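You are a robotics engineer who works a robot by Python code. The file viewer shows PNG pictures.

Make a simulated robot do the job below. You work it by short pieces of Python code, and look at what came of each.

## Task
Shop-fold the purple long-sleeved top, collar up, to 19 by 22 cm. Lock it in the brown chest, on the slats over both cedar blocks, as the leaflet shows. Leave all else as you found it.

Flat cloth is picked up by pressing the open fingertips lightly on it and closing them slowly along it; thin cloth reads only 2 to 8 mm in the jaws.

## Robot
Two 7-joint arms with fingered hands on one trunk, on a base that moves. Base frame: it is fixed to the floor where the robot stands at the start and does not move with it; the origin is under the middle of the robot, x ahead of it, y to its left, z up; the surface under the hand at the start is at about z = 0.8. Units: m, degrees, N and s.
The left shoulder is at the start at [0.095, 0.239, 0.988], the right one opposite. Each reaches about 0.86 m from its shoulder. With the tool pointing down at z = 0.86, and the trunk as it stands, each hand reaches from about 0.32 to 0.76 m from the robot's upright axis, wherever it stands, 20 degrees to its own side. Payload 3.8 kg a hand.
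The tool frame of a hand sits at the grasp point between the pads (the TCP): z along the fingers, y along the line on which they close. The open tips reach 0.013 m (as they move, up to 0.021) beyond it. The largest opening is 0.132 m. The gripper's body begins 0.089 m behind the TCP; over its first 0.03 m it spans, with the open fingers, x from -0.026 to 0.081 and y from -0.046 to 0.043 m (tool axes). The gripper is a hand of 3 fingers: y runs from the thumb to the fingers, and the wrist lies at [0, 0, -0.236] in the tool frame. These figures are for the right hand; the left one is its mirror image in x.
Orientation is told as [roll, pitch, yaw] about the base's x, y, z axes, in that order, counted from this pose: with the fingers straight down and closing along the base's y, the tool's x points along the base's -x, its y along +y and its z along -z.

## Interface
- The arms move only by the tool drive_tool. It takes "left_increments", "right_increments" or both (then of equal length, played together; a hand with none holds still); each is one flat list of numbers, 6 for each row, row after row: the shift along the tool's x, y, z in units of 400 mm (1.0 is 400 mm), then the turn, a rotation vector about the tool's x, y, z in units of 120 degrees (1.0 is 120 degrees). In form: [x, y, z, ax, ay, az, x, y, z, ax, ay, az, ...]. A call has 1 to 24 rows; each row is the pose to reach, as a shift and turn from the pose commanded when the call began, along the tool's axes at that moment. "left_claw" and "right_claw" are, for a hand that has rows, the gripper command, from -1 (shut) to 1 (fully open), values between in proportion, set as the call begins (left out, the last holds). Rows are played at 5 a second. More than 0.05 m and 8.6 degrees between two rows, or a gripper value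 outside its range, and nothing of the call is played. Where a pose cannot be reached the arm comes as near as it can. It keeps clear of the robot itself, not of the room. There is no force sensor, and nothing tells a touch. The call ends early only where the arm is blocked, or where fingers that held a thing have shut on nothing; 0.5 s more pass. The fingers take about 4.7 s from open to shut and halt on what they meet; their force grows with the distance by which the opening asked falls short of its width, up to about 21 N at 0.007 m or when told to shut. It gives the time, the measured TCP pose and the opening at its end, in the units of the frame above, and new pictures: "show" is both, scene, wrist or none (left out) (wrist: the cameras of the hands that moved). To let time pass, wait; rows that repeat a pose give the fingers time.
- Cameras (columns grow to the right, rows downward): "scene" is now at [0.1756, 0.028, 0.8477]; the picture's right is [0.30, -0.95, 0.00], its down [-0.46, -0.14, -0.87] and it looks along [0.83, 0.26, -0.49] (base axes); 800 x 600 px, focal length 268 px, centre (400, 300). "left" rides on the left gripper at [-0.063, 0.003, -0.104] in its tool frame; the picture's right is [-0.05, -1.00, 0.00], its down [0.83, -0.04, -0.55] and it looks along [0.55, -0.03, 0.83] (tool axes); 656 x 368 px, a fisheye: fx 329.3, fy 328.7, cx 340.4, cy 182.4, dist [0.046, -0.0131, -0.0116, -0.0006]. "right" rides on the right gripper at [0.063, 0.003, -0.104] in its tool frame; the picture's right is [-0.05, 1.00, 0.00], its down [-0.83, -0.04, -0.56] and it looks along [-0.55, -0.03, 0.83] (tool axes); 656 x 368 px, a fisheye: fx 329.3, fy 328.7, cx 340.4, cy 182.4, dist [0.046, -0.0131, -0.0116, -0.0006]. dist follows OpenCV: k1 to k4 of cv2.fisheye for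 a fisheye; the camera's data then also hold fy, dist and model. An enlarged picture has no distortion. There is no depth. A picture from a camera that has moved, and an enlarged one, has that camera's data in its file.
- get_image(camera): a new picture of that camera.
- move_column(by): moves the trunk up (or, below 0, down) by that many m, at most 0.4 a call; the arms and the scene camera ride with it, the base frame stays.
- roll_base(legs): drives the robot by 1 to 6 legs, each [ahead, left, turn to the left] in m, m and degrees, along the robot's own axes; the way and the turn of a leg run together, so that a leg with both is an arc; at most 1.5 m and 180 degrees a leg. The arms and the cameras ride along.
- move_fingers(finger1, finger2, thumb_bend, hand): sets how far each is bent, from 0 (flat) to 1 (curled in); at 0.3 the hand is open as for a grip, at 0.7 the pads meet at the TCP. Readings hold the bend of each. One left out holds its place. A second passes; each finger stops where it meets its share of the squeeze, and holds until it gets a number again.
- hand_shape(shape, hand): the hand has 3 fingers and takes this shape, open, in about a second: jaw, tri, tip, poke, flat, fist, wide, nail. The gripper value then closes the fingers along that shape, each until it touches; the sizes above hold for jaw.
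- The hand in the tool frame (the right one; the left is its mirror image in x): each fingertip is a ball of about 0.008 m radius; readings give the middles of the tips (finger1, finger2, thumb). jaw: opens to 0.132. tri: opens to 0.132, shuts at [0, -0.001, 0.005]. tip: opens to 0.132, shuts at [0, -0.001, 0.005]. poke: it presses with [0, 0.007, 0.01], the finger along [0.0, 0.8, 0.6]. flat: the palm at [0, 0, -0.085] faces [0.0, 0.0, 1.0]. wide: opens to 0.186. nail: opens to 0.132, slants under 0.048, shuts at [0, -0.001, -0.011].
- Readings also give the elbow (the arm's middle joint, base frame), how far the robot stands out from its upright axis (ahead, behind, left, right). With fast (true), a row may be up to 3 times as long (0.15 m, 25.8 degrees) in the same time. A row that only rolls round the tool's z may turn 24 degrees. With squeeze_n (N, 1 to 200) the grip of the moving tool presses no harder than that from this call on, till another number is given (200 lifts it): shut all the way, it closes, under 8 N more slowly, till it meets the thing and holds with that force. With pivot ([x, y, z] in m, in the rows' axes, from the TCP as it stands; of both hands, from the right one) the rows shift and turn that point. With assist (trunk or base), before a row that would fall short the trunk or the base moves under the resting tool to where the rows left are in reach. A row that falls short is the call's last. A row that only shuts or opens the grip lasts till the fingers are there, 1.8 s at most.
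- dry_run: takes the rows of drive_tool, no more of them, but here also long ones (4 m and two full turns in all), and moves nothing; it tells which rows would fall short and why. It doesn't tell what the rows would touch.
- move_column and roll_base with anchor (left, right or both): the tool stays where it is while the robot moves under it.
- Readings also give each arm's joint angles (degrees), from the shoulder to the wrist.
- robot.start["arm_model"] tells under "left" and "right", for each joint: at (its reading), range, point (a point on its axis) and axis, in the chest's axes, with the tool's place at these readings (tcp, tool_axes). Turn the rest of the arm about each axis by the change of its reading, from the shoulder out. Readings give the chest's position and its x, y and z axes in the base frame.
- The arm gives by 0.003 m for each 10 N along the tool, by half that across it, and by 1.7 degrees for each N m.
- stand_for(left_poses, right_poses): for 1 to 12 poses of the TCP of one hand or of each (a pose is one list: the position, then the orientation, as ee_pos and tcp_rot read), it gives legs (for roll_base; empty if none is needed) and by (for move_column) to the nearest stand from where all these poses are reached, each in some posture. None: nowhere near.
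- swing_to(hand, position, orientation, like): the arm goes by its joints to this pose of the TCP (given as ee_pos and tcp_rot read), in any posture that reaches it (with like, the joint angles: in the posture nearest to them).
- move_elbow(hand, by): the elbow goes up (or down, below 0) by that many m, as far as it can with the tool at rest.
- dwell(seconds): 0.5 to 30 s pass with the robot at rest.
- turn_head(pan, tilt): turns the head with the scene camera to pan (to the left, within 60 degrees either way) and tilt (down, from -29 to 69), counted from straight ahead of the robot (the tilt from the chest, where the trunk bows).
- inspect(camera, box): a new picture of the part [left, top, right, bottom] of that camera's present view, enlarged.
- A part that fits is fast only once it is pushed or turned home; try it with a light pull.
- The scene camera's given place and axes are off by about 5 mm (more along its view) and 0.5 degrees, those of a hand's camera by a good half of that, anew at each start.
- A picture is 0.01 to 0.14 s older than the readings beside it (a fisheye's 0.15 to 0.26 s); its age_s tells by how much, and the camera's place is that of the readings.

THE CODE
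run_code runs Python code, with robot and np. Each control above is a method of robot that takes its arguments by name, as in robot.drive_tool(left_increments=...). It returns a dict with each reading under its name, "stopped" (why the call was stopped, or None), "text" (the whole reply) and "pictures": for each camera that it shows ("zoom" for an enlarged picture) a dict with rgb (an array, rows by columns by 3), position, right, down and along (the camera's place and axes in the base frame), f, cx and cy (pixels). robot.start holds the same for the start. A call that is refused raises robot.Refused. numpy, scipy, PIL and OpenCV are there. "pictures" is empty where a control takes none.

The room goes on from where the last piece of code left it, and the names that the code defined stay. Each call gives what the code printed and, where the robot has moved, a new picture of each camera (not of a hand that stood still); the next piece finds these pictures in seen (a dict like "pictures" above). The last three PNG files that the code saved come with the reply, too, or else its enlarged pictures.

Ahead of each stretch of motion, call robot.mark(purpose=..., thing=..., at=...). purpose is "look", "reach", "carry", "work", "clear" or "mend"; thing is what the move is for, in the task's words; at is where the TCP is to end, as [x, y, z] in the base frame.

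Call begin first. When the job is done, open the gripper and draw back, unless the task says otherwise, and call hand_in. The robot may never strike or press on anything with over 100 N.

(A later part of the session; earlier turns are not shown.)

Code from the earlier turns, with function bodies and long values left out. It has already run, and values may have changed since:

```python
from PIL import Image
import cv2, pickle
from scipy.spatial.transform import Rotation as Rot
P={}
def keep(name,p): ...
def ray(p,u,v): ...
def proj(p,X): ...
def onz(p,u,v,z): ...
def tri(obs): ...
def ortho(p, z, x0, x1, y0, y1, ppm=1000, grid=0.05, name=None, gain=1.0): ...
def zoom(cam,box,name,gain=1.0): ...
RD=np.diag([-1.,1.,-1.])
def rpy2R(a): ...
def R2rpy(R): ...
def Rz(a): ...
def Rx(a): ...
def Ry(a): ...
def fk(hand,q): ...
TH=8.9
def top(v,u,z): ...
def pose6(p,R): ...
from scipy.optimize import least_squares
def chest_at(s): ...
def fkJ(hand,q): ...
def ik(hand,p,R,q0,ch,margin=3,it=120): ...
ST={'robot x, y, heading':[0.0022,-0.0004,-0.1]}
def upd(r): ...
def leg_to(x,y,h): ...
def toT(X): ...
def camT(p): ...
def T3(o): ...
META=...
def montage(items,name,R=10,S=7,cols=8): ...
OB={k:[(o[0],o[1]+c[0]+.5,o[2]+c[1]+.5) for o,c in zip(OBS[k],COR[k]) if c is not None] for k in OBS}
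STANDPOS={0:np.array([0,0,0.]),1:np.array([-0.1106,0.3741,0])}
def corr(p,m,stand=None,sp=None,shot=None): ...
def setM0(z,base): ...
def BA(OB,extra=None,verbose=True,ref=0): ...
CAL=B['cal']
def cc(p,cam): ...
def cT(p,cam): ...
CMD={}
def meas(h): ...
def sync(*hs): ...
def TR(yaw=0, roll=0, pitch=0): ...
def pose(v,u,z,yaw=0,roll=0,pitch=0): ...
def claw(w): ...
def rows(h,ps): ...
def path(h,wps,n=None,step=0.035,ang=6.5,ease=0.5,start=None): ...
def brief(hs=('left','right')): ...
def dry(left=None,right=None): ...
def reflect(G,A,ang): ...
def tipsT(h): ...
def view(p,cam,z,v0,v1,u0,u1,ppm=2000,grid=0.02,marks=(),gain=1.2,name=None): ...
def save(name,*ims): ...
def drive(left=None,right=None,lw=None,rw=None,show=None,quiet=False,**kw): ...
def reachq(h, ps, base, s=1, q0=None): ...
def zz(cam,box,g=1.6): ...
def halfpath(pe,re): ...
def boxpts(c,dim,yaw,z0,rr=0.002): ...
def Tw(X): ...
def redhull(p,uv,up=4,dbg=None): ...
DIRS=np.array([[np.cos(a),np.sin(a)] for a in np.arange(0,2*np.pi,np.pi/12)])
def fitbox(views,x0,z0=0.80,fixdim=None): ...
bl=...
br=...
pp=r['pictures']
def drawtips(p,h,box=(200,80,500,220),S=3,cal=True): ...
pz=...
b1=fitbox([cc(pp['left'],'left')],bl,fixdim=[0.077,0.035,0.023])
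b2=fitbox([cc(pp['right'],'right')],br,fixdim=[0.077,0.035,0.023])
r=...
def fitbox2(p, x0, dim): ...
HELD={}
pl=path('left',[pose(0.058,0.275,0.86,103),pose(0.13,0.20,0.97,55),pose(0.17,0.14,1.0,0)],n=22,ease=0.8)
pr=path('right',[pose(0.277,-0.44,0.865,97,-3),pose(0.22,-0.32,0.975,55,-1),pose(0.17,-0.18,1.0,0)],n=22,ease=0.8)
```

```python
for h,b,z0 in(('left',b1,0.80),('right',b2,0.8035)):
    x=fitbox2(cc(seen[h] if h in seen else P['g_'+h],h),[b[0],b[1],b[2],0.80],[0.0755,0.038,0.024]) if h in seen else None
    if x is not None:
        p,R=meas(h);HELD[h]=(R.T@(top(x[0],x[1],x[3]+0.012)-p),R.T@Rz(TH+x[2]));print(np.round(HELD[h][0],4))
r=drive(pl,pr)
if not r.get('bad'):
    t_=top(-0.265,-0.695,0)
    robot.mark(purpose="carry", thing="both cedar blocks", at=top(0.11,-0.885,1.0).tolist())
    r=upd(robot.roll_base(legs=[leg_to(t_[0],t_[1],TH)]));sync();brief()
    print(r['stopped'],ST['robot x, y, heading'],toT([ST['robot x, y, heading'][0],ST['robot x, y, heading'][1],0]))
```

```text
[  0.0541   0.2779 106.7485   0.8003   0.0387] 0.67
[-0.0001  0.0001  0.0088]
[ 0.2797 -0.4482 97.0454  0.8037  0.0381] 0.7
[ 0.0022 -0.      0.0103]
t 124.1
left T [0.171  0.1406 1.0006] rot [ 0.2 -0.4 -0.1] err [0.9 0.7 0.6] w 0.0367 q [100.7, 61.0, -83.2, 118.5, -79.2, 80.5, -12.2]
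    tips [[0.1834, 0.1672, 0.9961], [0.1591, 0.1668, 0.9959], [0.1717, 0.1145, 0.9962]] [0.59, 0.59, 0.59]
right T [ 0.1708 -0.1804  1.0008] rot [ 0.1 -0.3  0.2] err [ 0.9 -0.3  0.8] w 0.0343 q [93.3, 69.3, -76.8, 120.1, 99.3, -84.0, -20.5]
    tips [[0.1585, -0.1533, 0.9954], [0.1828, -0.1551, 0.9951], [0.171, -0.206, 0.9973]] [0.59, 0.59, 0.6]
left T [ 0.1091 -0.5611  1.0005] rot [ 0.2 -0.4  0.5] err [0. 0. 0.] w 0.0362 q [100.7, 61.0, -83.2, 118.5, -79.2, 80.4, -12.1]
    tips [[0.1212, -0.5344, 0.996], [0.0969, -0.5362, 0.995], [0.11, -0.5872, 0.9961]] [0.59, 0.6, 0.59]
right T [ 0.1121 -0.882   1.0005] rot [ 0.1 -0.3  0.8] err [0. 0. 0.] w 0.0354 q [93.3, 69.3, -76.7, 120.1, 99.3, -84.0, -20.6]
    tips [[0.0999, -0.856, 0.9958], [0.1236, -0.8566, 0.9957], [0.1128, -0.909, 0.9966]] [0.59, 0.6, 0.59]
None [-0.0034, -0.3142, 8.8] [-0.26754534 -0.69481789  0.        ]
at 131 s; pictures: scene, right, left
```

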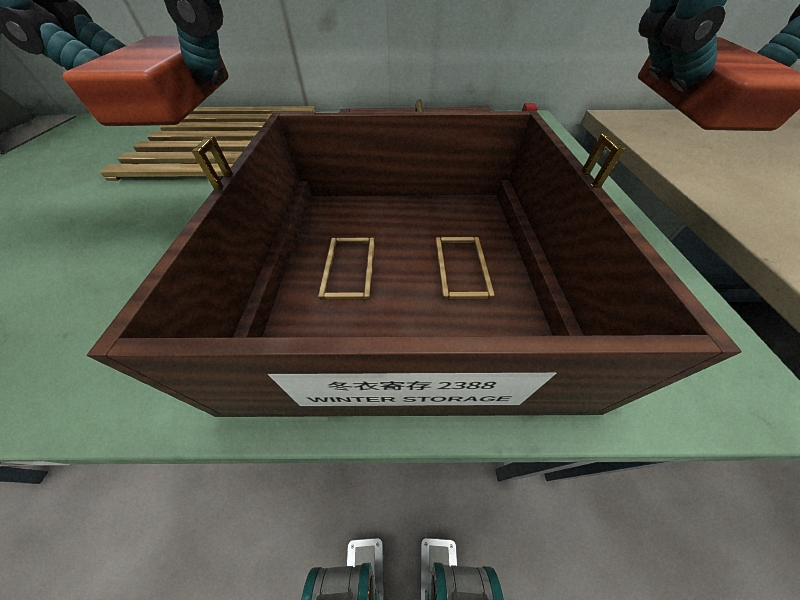

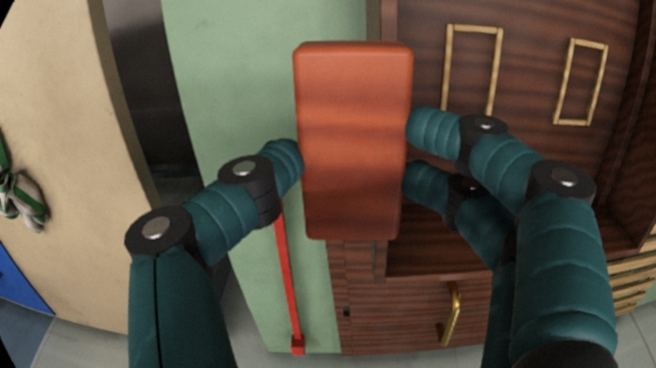

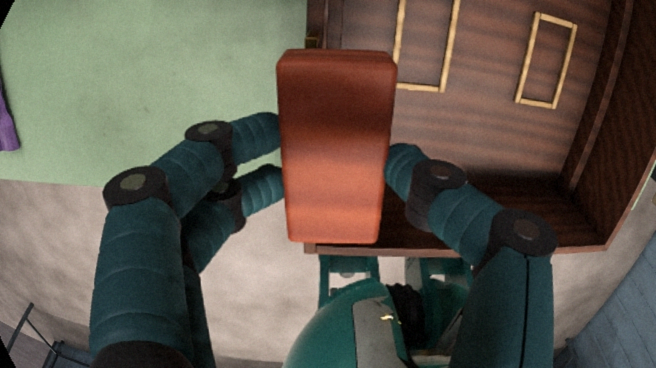

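```python
P['h_s']=seen['scene'];P['h_l']=seen['left'];P['h_r']=seen['right']
zoom('scene',[300,190,510,330],'h1',1.7);zoom('scene',[70,90,390,370],'h2',1.9);zoom('scene',[440,90,760,370],'h3',1.9)
for z in('h1','h2','h3'):setM0(z,'h_s')
```

```text
at 131 s; pictures: h1.png, h2.png, h3.png
```

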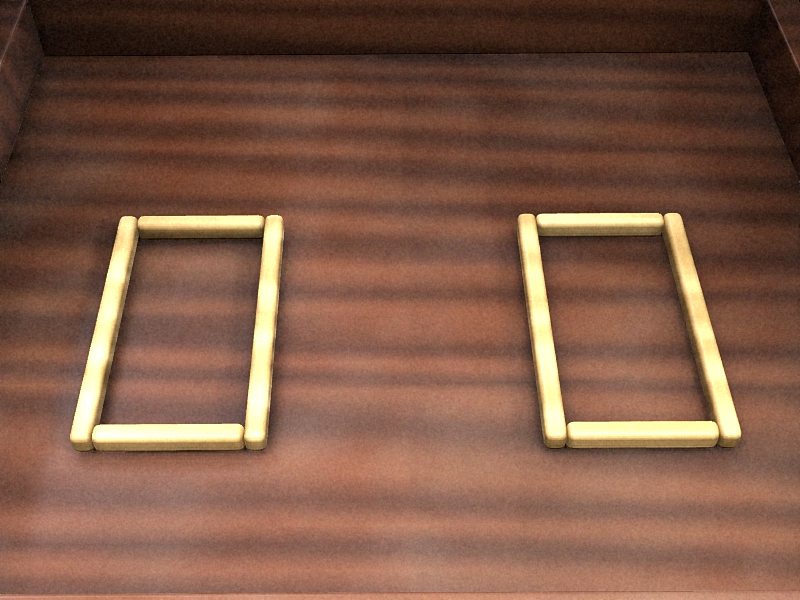

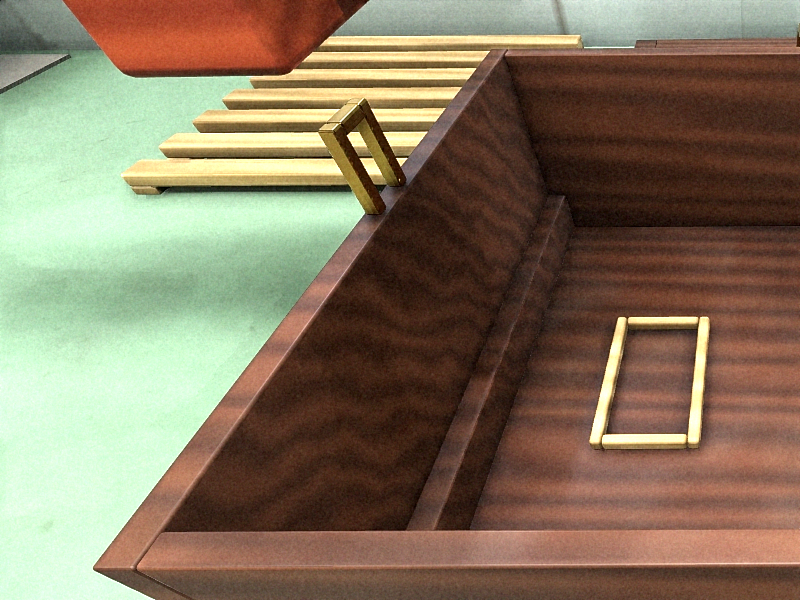

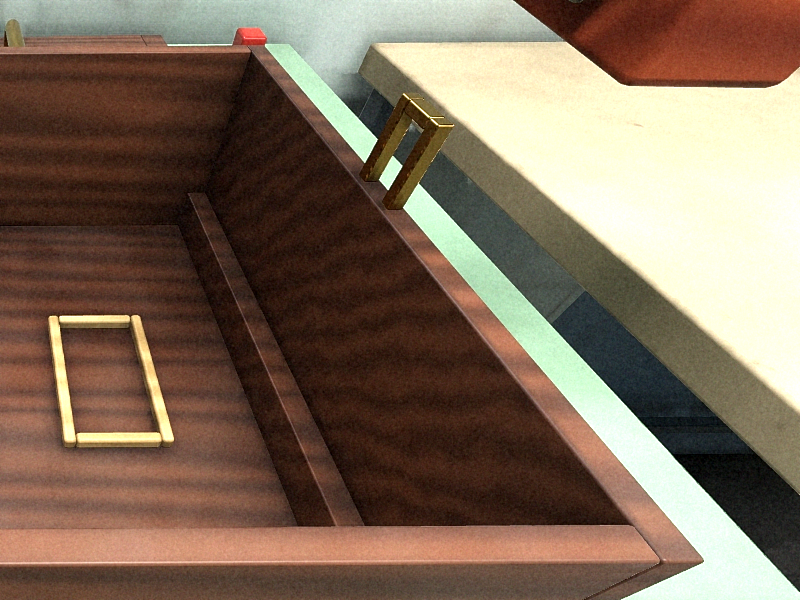

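```python
STANDPOS[3]=np.array([-0.0034,-0.3142,0])
META.update({'h_s':('scene',3,'s5'),'h1':('scene',3,'s5'),'h2':('scene',3,'s5'),'h3':('scene',3,'s5'),'h_l':('left',3,'l5'),'h_r':('right',3,'r5')})
OB['chNLt']+=[('h2',93,569),('h_l',305,255)]
OB['chNLb']+=[('h_s',217,416)]
OB['chFLt']+=[('h2',491,49)]
OB.update({'chNRt':[('h3',704,563),('z3',731,290),('z5',119,173),('h_l',607,251)],
'chFRt':[('h3',265,46),('z3',40,71),('z1',767,175),('h_r',375,282)],
'inNL':[('h2',160,532),('s_right',545.5,491.5)],'inFL':[('h2',503,55),('s_right',325,279)],
'inNR':[('h3',633,525),('z3',686,287)],'inFR':[('h3',251,53),('z1',769,183)],
'fL_FR':[('h1',275,219),('z2',361,250),('z5',475,307),('h_r',556.5,121.5)],
'fL_NR':[('h1',256,434),('z2',545,404),('z5',441,233),('h_r',573.5,41),('h_l',443,90)],
'fL_FL':[('h1',128,220),('z5',510,300),('h_r',589,123.5)],
'fL_NL':[('h1',81,435),('z5',482,224),('h_r',606,47)],
'fR_FL':[('h1',526,218),('z2',507,179),('z5',413,319),('h_l',537.5,14.5)],
'fR_FR':[('h1',672,217),('z2',581,143),('z5',380,327),('h_l',575,25)],
'fR_NL':[('h1',553,432),('z2',697,302),('z5',376,249),('h_l',517.5,100),('h_r',500,30.5)],
'fR_NR':[('h1',730,431),('z2',772,251),('z5',338,257),('h_l',554,106),('h_r',450.5,27.5)],
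'ledgeFR':[('h3',187,193),('z1',720,393)],'floorFR':[('h1',748,52),('z1',711,446),('z2',483,33)],
'stL_no':[('h2',319,130),('z2',171,139)],'stL_fi':[('h2',366,99),('z2',133,82),('z1',231,511)],
'stR_no':[('h3',454,126),('z3',329,96)],'stR_fi':[('h3',403,94),('z3',269,86)],
})
B=BA(OB)
```

```text
cost 44.5 n 399
scene [-0.9 -0.2  0.7] [-0.73 -0.22  0.25]
left [ 0.3  0.2 -0.4] [0.15 0.17 0.14]
right [0.1 1.7 4.5] [-0.07 -0.41  0.05]
stand 0 [-0.  0. -0.]
stand 1 [ 0.53 -0.94  0.03]
stand 3 [0.11 0.66 0.03]
l0 [ 0.4 -0.2 -0.5 -0.  -0.1 -0. ]; l1 [-0.5 -0.6  0.8  0.  -0.  -0. ]; l2 [-0.6  0.2  0.3 -0.   0.   0.1]; l5 [ 0.6  0.3 -0.3 -0.1 -0.  -0.1]; r0 [ 0.8  0.7  0.2  0.  -0.   0. ]; r1 [ 0.3 -0.3 -0.7  0.1  0.  -0.1]; r2 [-0.   0.1 -0.3 -0.   0.1 -0.1]; r5 [ 1.2 -0.3  0.3 -0.2 -0.1 -0. ]; 
hemR [ 0.0007 -0.1478  0.8032] [0.3, 0.9, 0.2, 0.4, 0.5, 0.8]
hemL [0.0008 0.1462 0.8047] [0.2, 0.7, 0.5, 0.1, 0.6]
neckL [0.428  0.0507 0.8026] [0.9, 2.2, 0.3, 0.5]
neckR [ 0.4287 -0.0511  0.8023] [0.4, 1.0, 0.0, 0.1]
pitR [ 0.2384 -0.171   0.8012] [0.9, 0.5, 0.3, 0.4, 0.5, 0.4, 0.8]
pitL [0.2385 0.1704 0.8023] [0.3, 0.2, 0.6]
cuffR [ 0.133  -0.4279  0.8067] [0.4, 0.0, 0.1, 0.3, 1.0, 0.1, 0.7, 0.9, 1.8]
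cuffL [0.1325 0.4282 0.8068] [0.2, 0.1, 0.8]
chNLt [-0.0245 -0.5401  0.9149] [0.2, 0.7, 0.2, 1.4, 0.1, 1.0]
chNLb [-0.0243 -0.5403  0.8006] [0.6, 0.1, 1.1, 1.1, 0.5]
chFLt [ 0.2933 -0.5393  0.9134] [1.2, 3.6, 0.3, 0.5, 0.4, 1.4]
chFLb [ 0.295  -0.5402  0.7996] [0.7, 0.8, 0.3, 0.5, 0.8]
lidFL [ 0.6477 -0.5577  0.8077] [0.3, 0.8, 0.8, 0.3, 0.4, 0.1]
leafBR [0.451  0.0607 0.8036] [1.6, 2.5, 0.4, 1.2, 0.9]
leafTR [0.5989 0.0595 1.0632] [0.2, 0.5, 0.3, 0.3]
leafTL [0.5997 0.4797 1.0634] [0.1, 0.5, 0.2]
chNRt [-0.0243 -0.8589  0.9138] [0.2, 0.7, 0.1, 0.5]
chFRt [ 0.2947 -0.8592  0.9129] [0.1, 0.9, 1.7, 1.0]
inNL [-0.0151 -0.5499  0.9154] [0.7, 0.5]
inFL [ 0.2884 -0.547   0.9124] [0.8, 1.0]
inNR [-0.0144 -0.85    0.9135] [0.3, 0.8]
inFR [ 0.2853 -0.8484  0.9132] [1.0, 3.1]
fL_FR [ 0.1793 -0.6578  0.8156] [0.7, 0.3, 1.4, 0.7]
fL_NR [ 0.0905 -0.6581  0.8155] [0.4, 0.5, 0.7, 1.3, 0.8]
fL_FL [ 0.1796 -0.61    0.8156] [0.6, 1.0, 0.6]
fL_NL [ 0.0908 -0.61    0.8149] [0.3, 0.4, 0.2]
fR_FL [ 0.1789 -0.7395  0.8155] [0.4, 0.9, 0.3, 0.5]
fR_FR [ 0.1795 -0.7873  0.8151] [0.3, 1.0, 0.9, 0.3]
fR_NL [ 0.0907 -0.7397  0.815 ] [1.6, 0.8, 0.5, 0.4, 1.0]
fR_NR [ 0.0907 -0.7878  0.8151] [1.0, 1.0, 1.2, 0.8, 0.6]
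ledgeFR [ 0.283  -0.8358  0.8332] [0.0, 0.0]
floorFR [ 0.2834 -0.8363  0.8097] [0.8, 1.7, 1.3]
stL_no [ 0.1223 -0.542   0.9454] [0.5, 0.7]
stL_fi [ 0.1484 -0.547   0.9451] [0.5, 0.8, 1.6]
stR_no [ 0.1225 -0.8568  0.9446] [0.4, 1.1]
stR_fi [ 0.1481 -0.8512  0.9445] [0.3, 0.7]
at 131 s; pictures: none, as the robot has not moved
```

```python
for c in CAL: CAL[c]=B['cal'][c].copy()
CAL['right'][0]=-0.0047;CAL['left'][0]=0.0025
def poseH(h,v,u,z,yaw=0,roll=0,pitch=0):
    # tool pose that puts the held thing's centre/axes there
    Rb=Rz(TH)@Ry(-pitch)@Rx(roll)@Rz(yaw);R=Rb@HELD[h][1].T
    return (top(v,u,z)-R@HELD[h][0],R)
robot.mark(purpose="carry", thing="the first cedar block", at=top(0.135,-0.634,0.85).tolist())
pl=path('left',[poseH('left',0.128,-0.62,0.965),poseH('left',0.135,-0.634,0.90),poseH('left',0.135,-0.634,0.838)],n=12,ease=0.9)
dry(pl)
r=drive(pl,show='both');pp=r['pictures']
def overlay(p,polys,name=None,gain=1.6,S=1):
    im=np.clip(p['rgb']*float(gain),0,255).astype(np.uint8)
    if S!=1:im=cv2.resize(im,None,fx=S,fy=S,interpolation=cv2.INTER_CUBIC)
    for pl_,col in polys:
        X=np.array(pl_,float);X=np.vstack([np.linspace(X[i],X[i+1],12) for i in range(len(X)-1)])
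        cv2.polylines(im,[np.round((proj(p,Tw(X))*S-0.5)*16).astype(np.int32)],False,col,1,cv2.LINE_AA,4)
    if name:Image.fromarray(im).save(name+'.png')
    return im
def rect(v0,v1,u0,u1,z): return [(v0,u0,z),(v0,u1,z),(v1,u1,z),(v1,u0,z),(v0,u0,z)]
def zc(cam,box):
    base=robot.get_image(camera=cam)['pictures'][cam]
    p=robot.inspect(camera=cam,box=box)['pictures']['zoom'];p['M0']=np.stack([base[k] for k in('right','down','along')]);return cc(p,cam)
def blockpolys(h):
    p,R=meas(h);c=toT(p+R@HELD[h][0])
    return [(rect(c[0]-.0377,c[0]+.0377,c[1]-.019,c[1]+.019,c[2]+d),(0,255,255)) for d in(-.012,.012)]
FRL=(rect(0.0907,0.1795,-0.610,-0.658,0.8155),(0,255,0));FRR=(rect(0.0907,0.1793,-0.7396,-0.7876,0.8155),(0,255,0))
overlay(zc('scene',[280,190,440,320]),[FRL]+blockpolys('left'),'o1');overlay(zc('left',[230,20,450,260]),[FRL]+blockpolys('left'),'o2',1.3);
```

```text
every row is in reach
t 134.5
left T [ 0.1354 -0.6332  0.8494] rot [-0.3 -0.2 -1. ] err [0.4 1.  2.6] w 0.0362 q [89.6, 40.6, -91.9, 103.1, -94.8, 69.8, -9.5]
    tips [[0.1482, -0.6069, 0.8446], [0.1239, -0.608, 0.8437], [0.1357, -0.6594, 0.8452]] [0.59, 0.6, 0.59]
at 135 s; pictures: scene, left, o1.png, o2.png
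```

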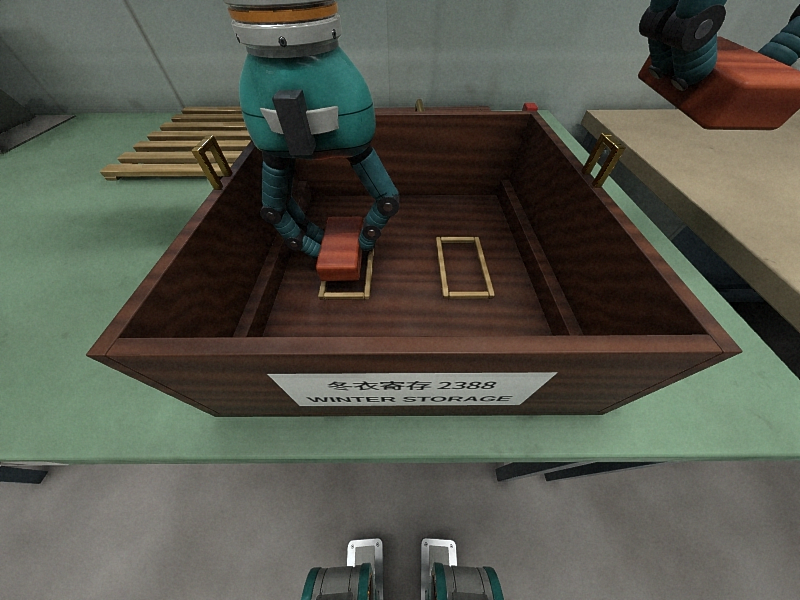

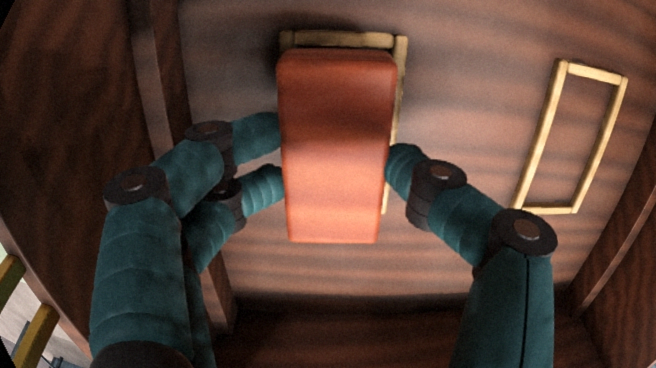

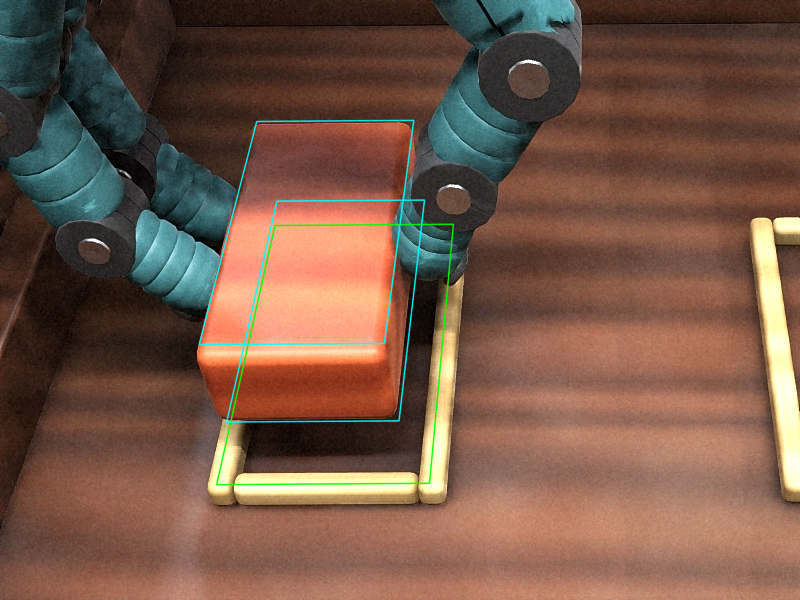

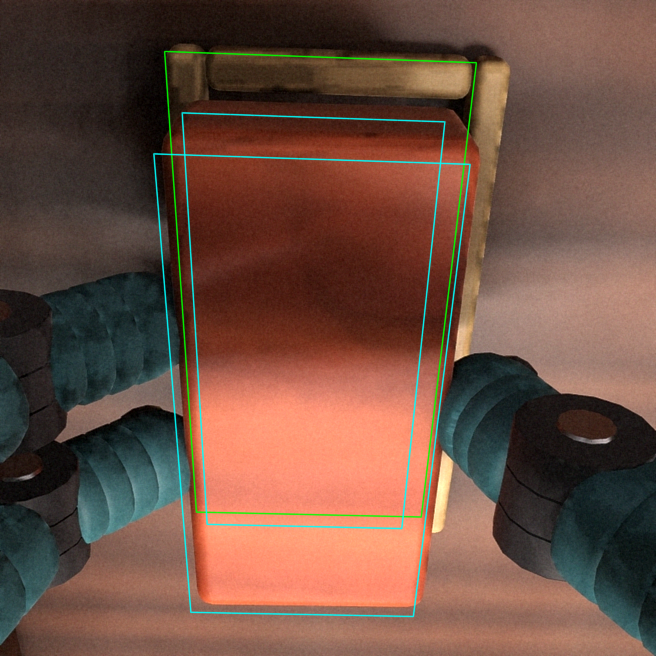

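```python
robot.mark(purpose="carry", thing="the first cedar block", at=top(0.135,-0.6355,0.829).tolist())
r=drive(path('left',[poseH('left',0.1345,-0.6357,0.832),poseH('left',0.1345,-0.6357,0.8185)],n=5,ease=1))
overlay(zc('scene',[280,190,440,320]),[FRL]+blockpolys('left'),'o1');
```

```text
t 135.9
left T [ 0.135  -0.6356  0.8333] rot [-0.3 -0.2 -1. ] err [0.6 0.3 6. ] w 0.0365 q [88.2, 39.3, -92.6, 101.7, -96.3, 68.8, -9.3]
    tips [[0.148, -0.6091, 0.8293], [0.1234, -0.6104, 0.8276], [0.1352, -0.6617, 0.8291]] [0.6, 0.6, 0.59]
at 136 s; pictures: scene, left, o1.png
```

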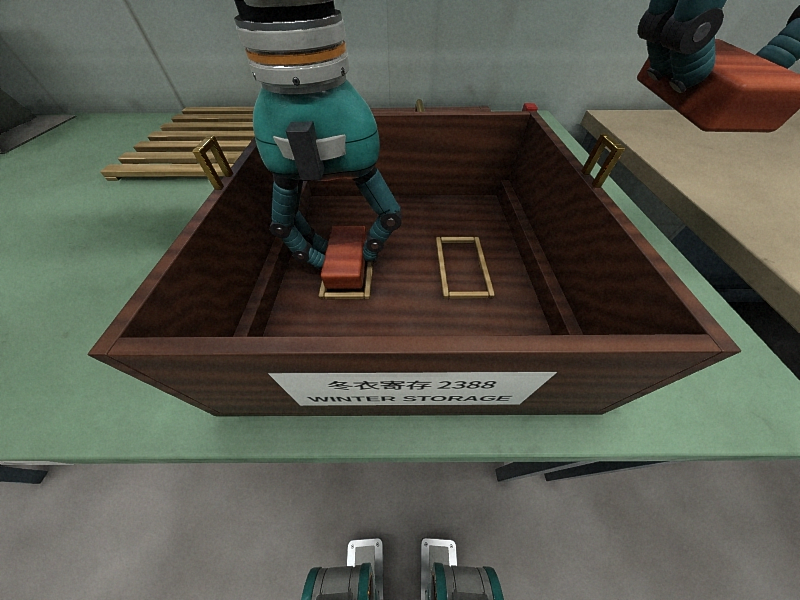

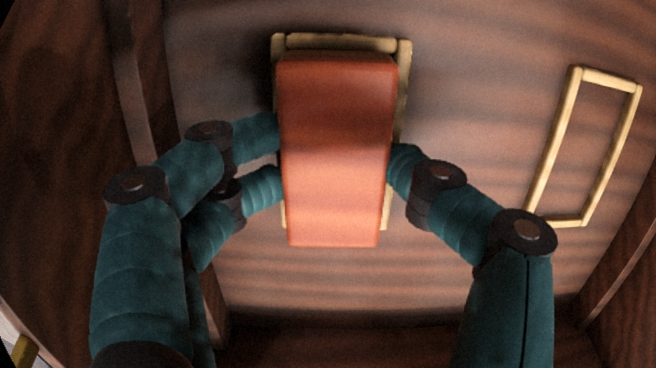

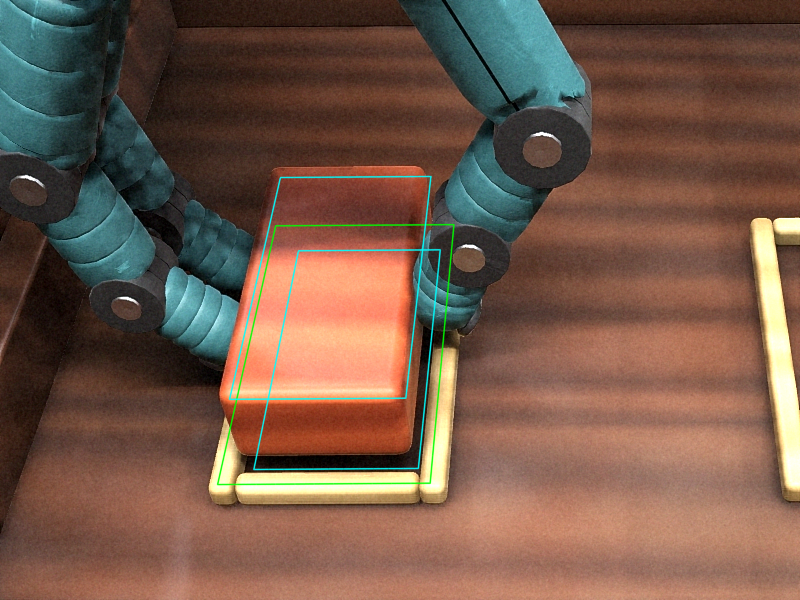

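```python
robot.mark(purpose="mend", thing="seat the first cedar block", at=top(0.1345,-0.6377,0.828).tolist())
r=drive([poseH('left',0.1345,-0.6365,0.8255),poseH('left',0.1345,-0.6378,0.8255),poseH('left',0.1345,-0.6378,0.8215),poseH('left',0.1345,-0.6378,0.818)])
overlay(zc('scene',[280,190,440,320]),[FRL]+blockpolys('left'),'o1');
```

```text
t 137.0
left T [ 0.1351 -0.6377  0.833 ] rot [-0.4 -0.3 -1. ] err [0.7 0.3 6.2] w 0.0367 q [88.1, 38.9, -92.5, 101.4, -96.5, 68.8, -9.2]
    tips [[0.1477, -0.6115, 0.8279], [0.1237, -0.6124, 0.8283], [0.1354, -0.6639, 0.8289]] [0.6, 0.6, 0.59]
at 137 s; pictures: scene, o1.png
```

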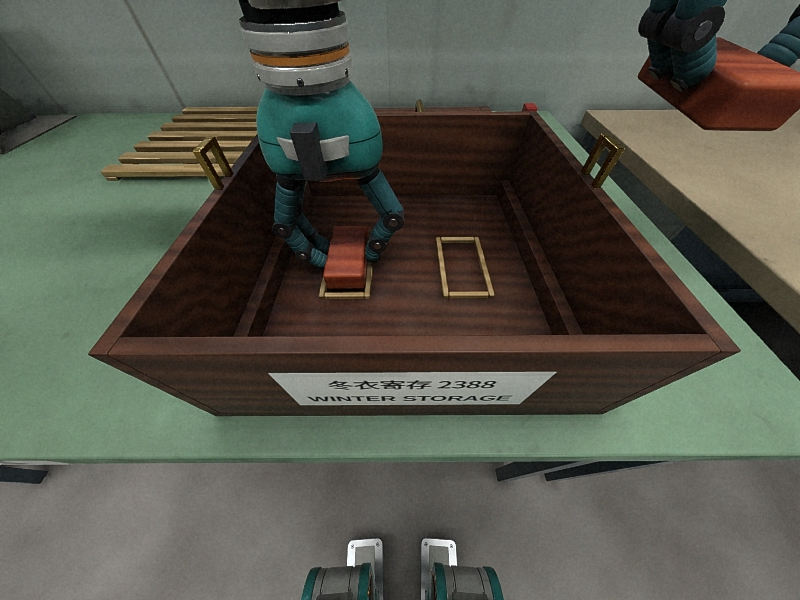

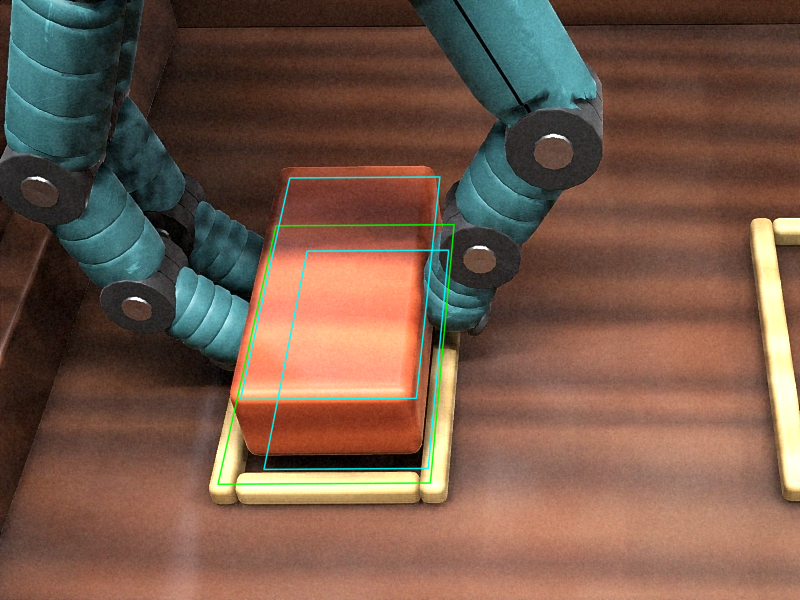

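```python
r=drive([poseH('left',0.1335,-0.6374,0.825),poseH('left',0.131,-0.6374,0.825),poseH('left',0.131,-0.6374,0.821),poseH('left',0.131,-0.6374,0.817)],show='wrist')
overlay(zc('scene',[280,190,440,320]),[FRL]+blockpolys('left'),'o1');
```

```text
t 138.1
left T [ 0.1319 -0.6373  0.8302] rot [-0.2 -0.3 -1.1] err [1.  0.3 4.4] w 0.0367 q [87.8, 38.9, -92.7, 102.0, -97.0, 68.7, -8.6]
    tips [[0.1445, -0.6111, 0.8252], [0.1205, -0.6119, 0.8255], [0.1318, -0.6643, 0.8258]] [0.59, 0.6, 0.59]
at 138 s; pictures: scene, left, o1.png
```

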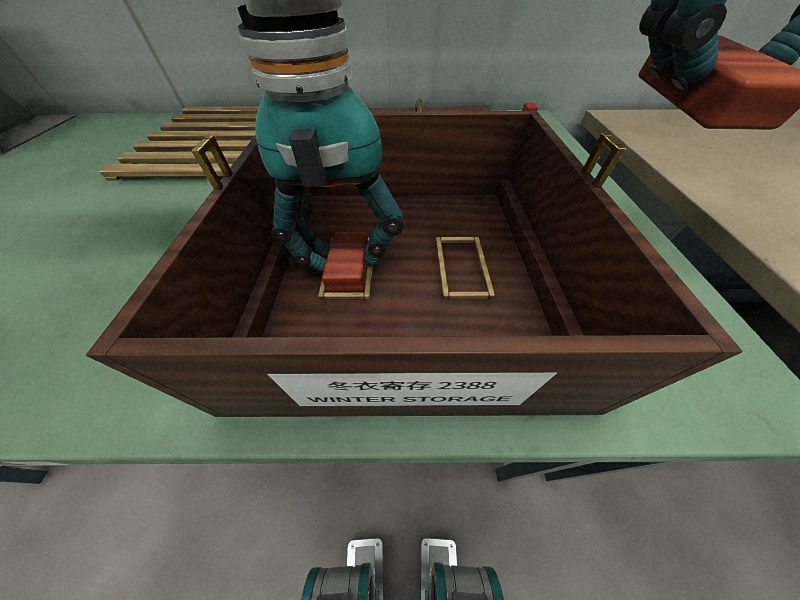

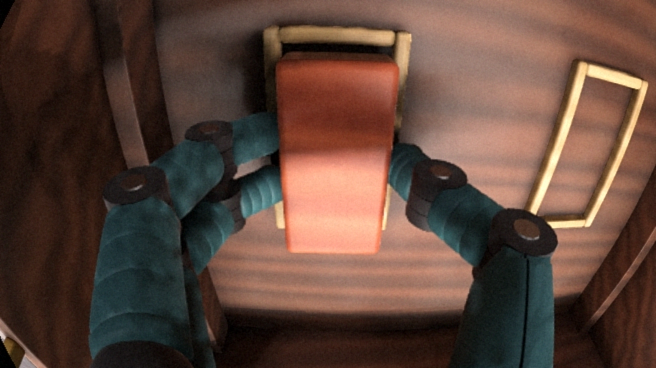

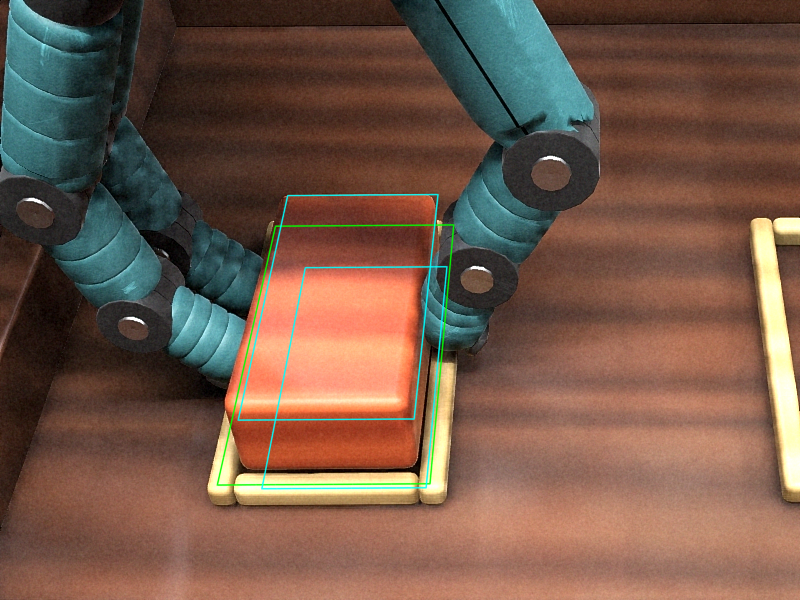

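```python
r=drive([poseH('left',0.1315,-0.6381,0.819,1.0)],quiet=True)
robot.mark(purpose="clear", thing="the first cedar block", at=top(0.132,-0.638,0.85).tolist())
p0,R0_=CMD['left']
r=drive([(p0+[0,0,d],R0_) for d in(0.002,0.003,0.005,0.012,0.022)],lw=0.052,show='wrist')
overlay(zc('scene',[280,190,440,320]),[FRL,(rect(0.097,0.173,-0.614,-0.654,0.833),(0,255,255))],'o1');
```

```text
t 140.0
left T [ 0.131  -0.6378  0.8517] rot [-0.1 -0.2 -0.2] err [-0.4  0.4  1.9] w 0.0513 q [89.7, 40.1, -91.3, 103.7, -95.1, 70.6, -7.5]
    tips [[0.1434, -0.6043, 0.8467], [0.119, -0.6037, 0.8456], [0.1309, -0.6724, 0.8478]] [0.54, 0.54, 0.55]
at 140 s; pictures: scene, left, o1.png
```

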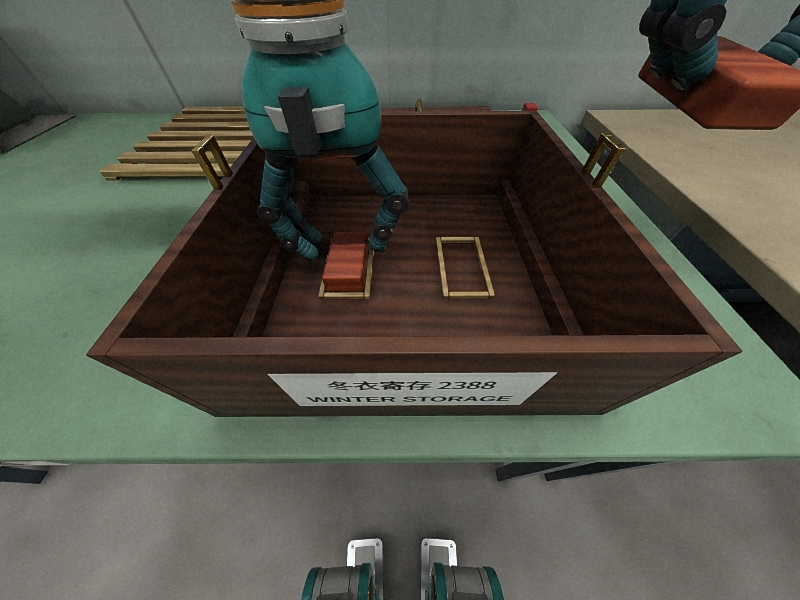

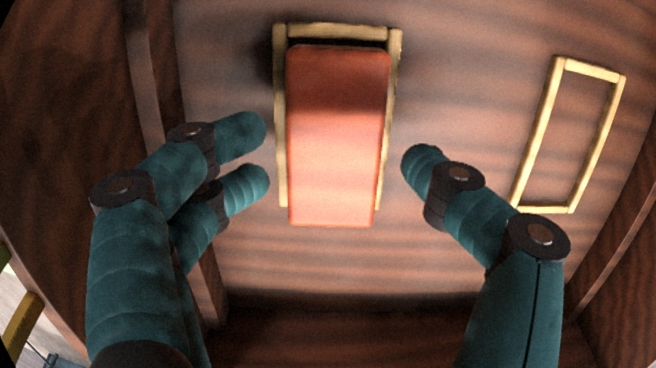

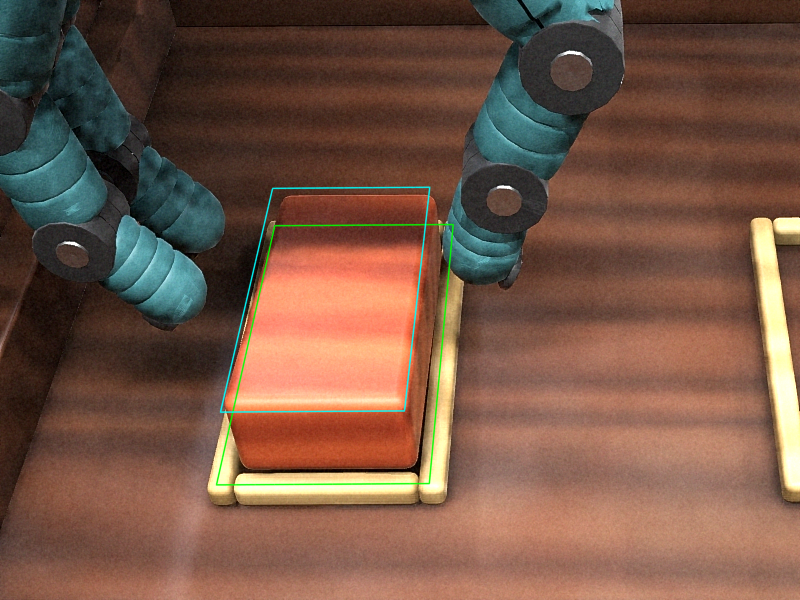

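```python
ZA=zc('scene',[305,222,390,305]);ZB=zc('left',[230,10,450,240])
overlay(ZA,[],'o1');overlay(ZB,[],'o2',1.2);
```

```text
at 140 s; pictures: o1.png, o2.png
```

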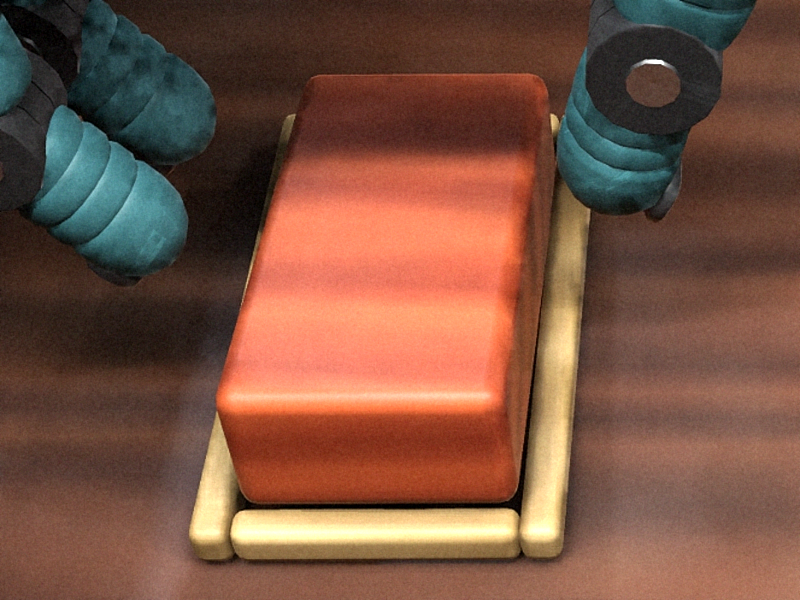

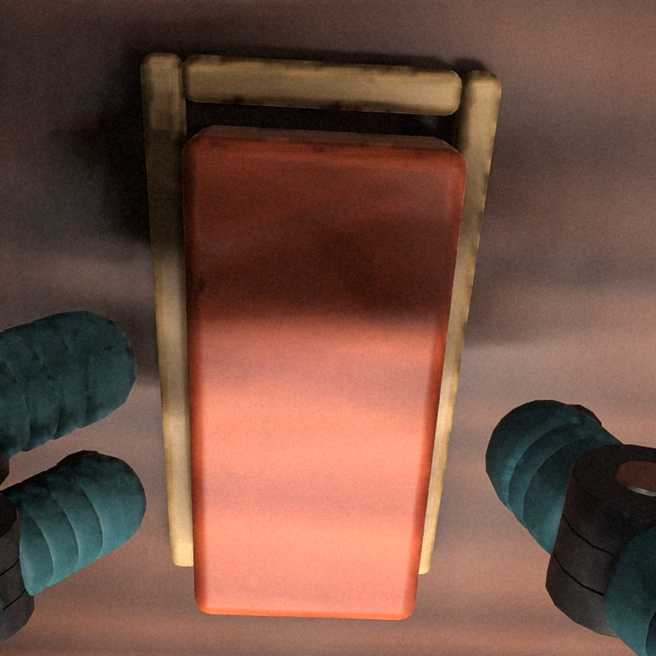

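```python
def f(x):
    c=x[:3];Rb=Rot.from_euler('xyz',x[3:6],degrees=True).as_matrix();d=x[6:9]/2
    q=dict(ZB);q['position']=ZB['position']+Rz(TH)@x[9:12]
    cor=lambda a,b,k:Tw(c+Rb@(d*[a,b,k]))
    o=[]
    for s,uv in[((1,1,1),(312,73)),((1,-1,1),(541,73)),((-1,1,1),(213,405)),((-1,-1,1),(503,404)),((-1,1,-1),(243,504)),((-1,-1,-1),(516,504))]:o+=list(proj(ZA,cor(*s))-uv)
    for s,uv in[((1,1,1),(183,142)),((1,-1,1),(468,151)),((-1,1,1),(195,615)),((-1,-1,1),(415,622)),((1,1,-1),(202,124)),((1,-1,-1),(450,137))]:o+=list(proj(ZB if 0 else q,cor(*s))-uv)
    L,W=x[12],x[13];fc=np.array([x[14],x[15],0.8155]);fr=lambda a,b:Tw(fc+[a*L/2,b*W/2,0])
    for s,uv in[((1,1),(140,53)),((1,-1),(503,72)),((-1,1),(172,567)),((-1,-1),(431,576))]:o+=list(proj(q,fr(*s))-uv)
    for s,uv in[((-1,1),(189,540)),((-1,-1),(564,540)),((1,1),(287,113))]:o+=list(proj(ZA,fr(*s))-uv)
    return np.array(o)
s=least_squares(f,[0.135,-0.634,0.822,0,0,0,0.076,0.039,0.024,0,0,0,0.093,0.054,0.135,-0.634],x_scale=[.001]*3+[1]*3+[.001]*10)
print(np.round(s.x,4),np.round(np.sqrt((s.fun**2).mean()),2))
```

```text
[ 0.1332 -0.6357  0.8243  0.1753  4.9966 -0.0459  0.0793  0.0389  0.0195
  0.0028  0.003  -0.0035  0.0937  0.0533  0.1351 -0.6351] 1.74
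at 140 s; pictures: none, as the robot has not moved
```

```python
robot.mark(purpose="mend", thing="seat the first cedar block", at=top(0.134,-0.6378,0.827).tolist())
r=drive(path('left',[pose(0.131,-0.6379,0.8305,-0.6)],n=3,ease=1),quiet=True)
r=drive([CMD['left']],lw=0,squeeze_n=10,quiet=True)
r=drive([pose(0.1322,-0.6379,0.830,-0.6),pose(0.1335,-0.6379,0.829,-0.6),pose(0.1338,-0.6379,0.827,-0.6),pose(0.1338,-0.6379,0.825,-0.6)],show='wrist')
overlay(zc('scene',[305,222,390,305]),[],'o1');
```

```text
t 143.3
left T [ 0.134  -0.6377  0.8304] rot [-0.  -0.3 -0.7] err [0.2 0.3 5.4] w 0.0356 q [87.7, 38.6, -92.4, 101.4, -97.0, 69.2, -8.6]
    tips [[0.1464, -0.6116, 0.8261], [0.1226, -0.6122, 0.8256], [0.1334, -0.6637, 0.8266]] [0.59, 0.59, 0.59]
at 143 s; pictures: scene, left, o1.png
```

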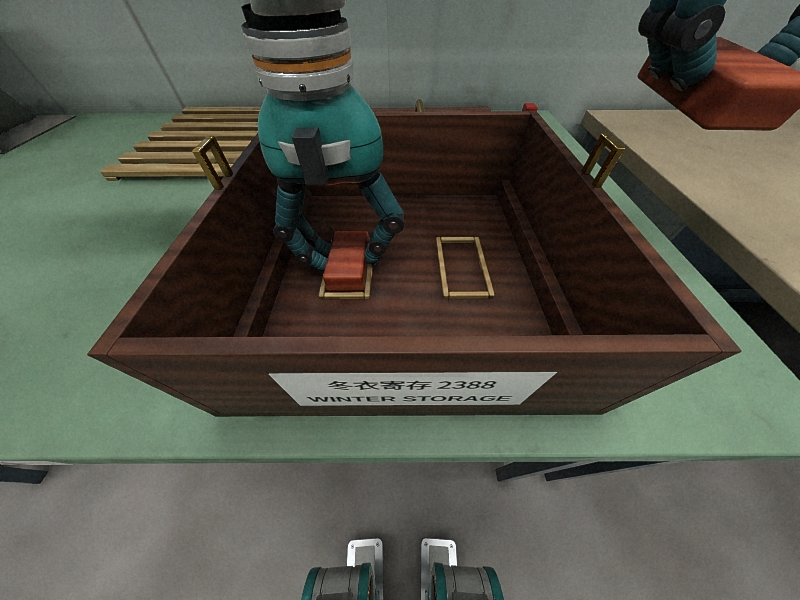

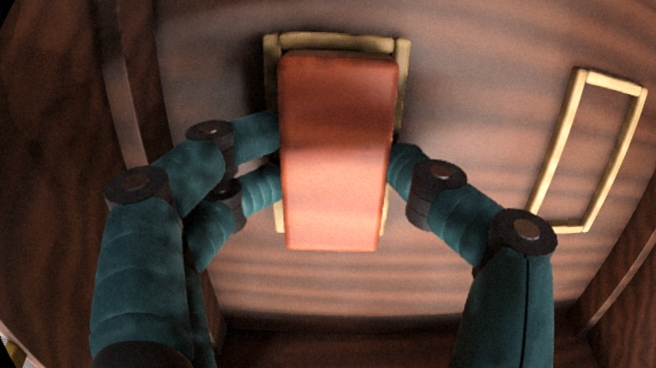

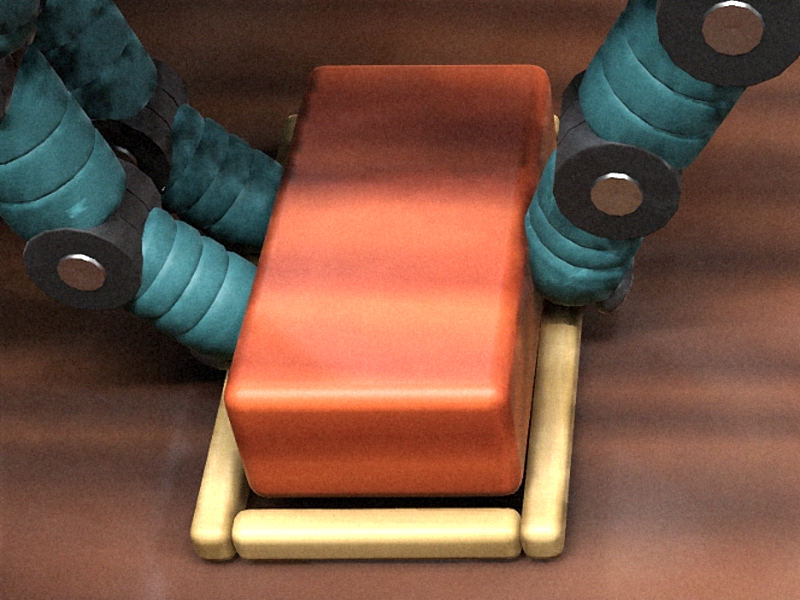

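```python
robot.mark(purpose="clear", thing="the first cedar block", at=top(0.134,-0.637,0.855).tolist())
r=drive([pose(0.1336,-0.6373,0.828,-0.6)],quiet=True)
r=drive([pose(0.1336,-0.6373,z,-0.6) for z in(0.8295,0.8305,0.833,0.841,0.853)],lw=0.052,show='wrist')
overlay(zc('scene',[305,222,390,305]),[],'o1');
```

```text
t 145.1
left T [ 0.1337 -0.6369  0.8557] rot [-0.1 -0.3 -0.7] err [0.1 0.4 2.7] w 0.0513 q [90.3, 40.2, -91.7, 103.3, -94.2, 70.2, -8.5]
    tips [[0.1462, -0.6036, 0.8509], [0.1223, -0.6026, 0.851], [0.133, -0.6717, 0.8518]] [0.54, 0.54, 0.55]
at 145 s; pictures: scene, left, o1.png
```

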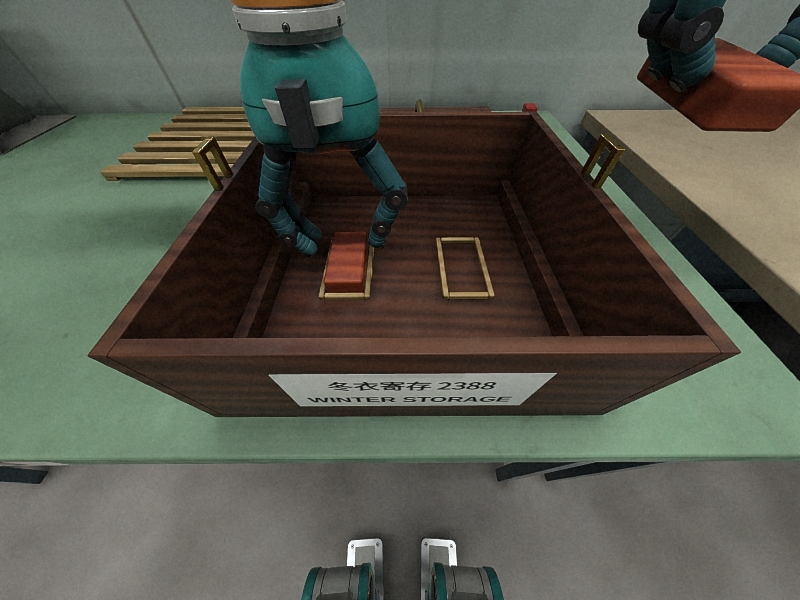

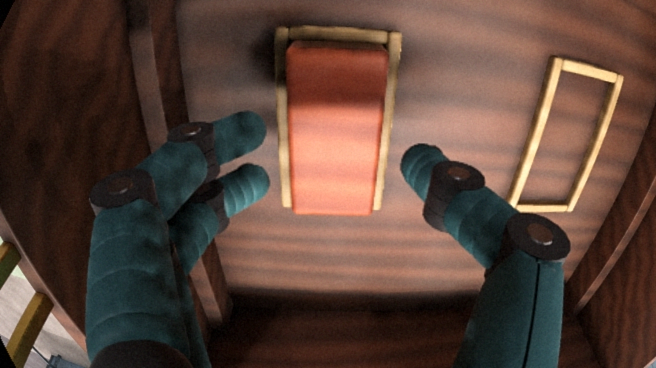

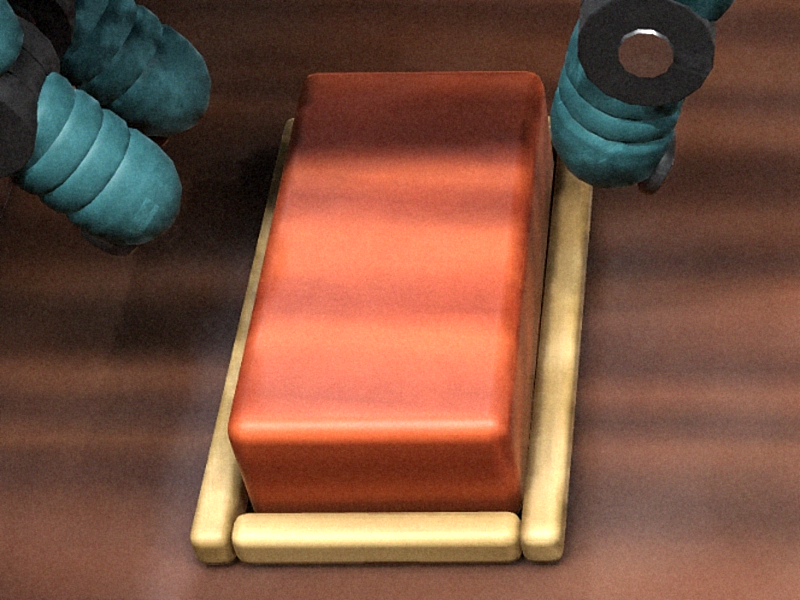

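```python
robot.mark(purpose="carry", thing="the second cedar block", at=top(0.135,-0.764,0.843).tolist())
pl=path('left',[pose(0.136,-0.63,0.93,0),pose(0.15,-0.58,0.995,8),pose(0.2,-0.44,1.0,35)],n=14,ease=0.8)
pr=[CMD['right']]*5+path('right',[poseH('right',0.128,-0.80,0.985),poseH('right',0.134,-0.766,0.91),poseH('right',0.134,-0.7645,0.831)],n=14,ease=0.9)
dry(pl,pr)
r=drive(pl,pr,show='both')
ZA=zc('scene',[420,215,510,305]);ZB=zc('right',[240,0,470,250])
overlay(ZA,[],'o1');overlay(ZB,[],'o2',1.3);
```

```text
every row is in reach
t 150.1
left T [ 0.2005 -0.4394  1.001 ] rot [-0.4  0.  35. ] err [0.4 0.7 1. ] w 0.0513 q [96.4, 70.3, -84.9, 99.6, -77.8, 81.8, -6.7]
    tips [[0.1911, -0.4051, 0.996], [0.1712, -0.4182, 0.9962], [0.2202, -0.4681, 0.9972]] [0.54, 0.54, 0.55]
right T [ 0.1377 -0.7637  0.8427] rot [0.2 2.4 2.3] err [0.8 0.8 1.5] w 0.0356 q [84.5, 40.6, -86.4, 100.3, 85.0, -74.5, -15.1]
    tips [[0.1246, -0.738, 0.8386], [0.1483, -0.7381, 0.8374], [0.1383, -0.7907, 0.8385]] [0.59, 0.6, 0.6]
at 150 s; pictures: scene, right, left, o1.png, o2.png
```

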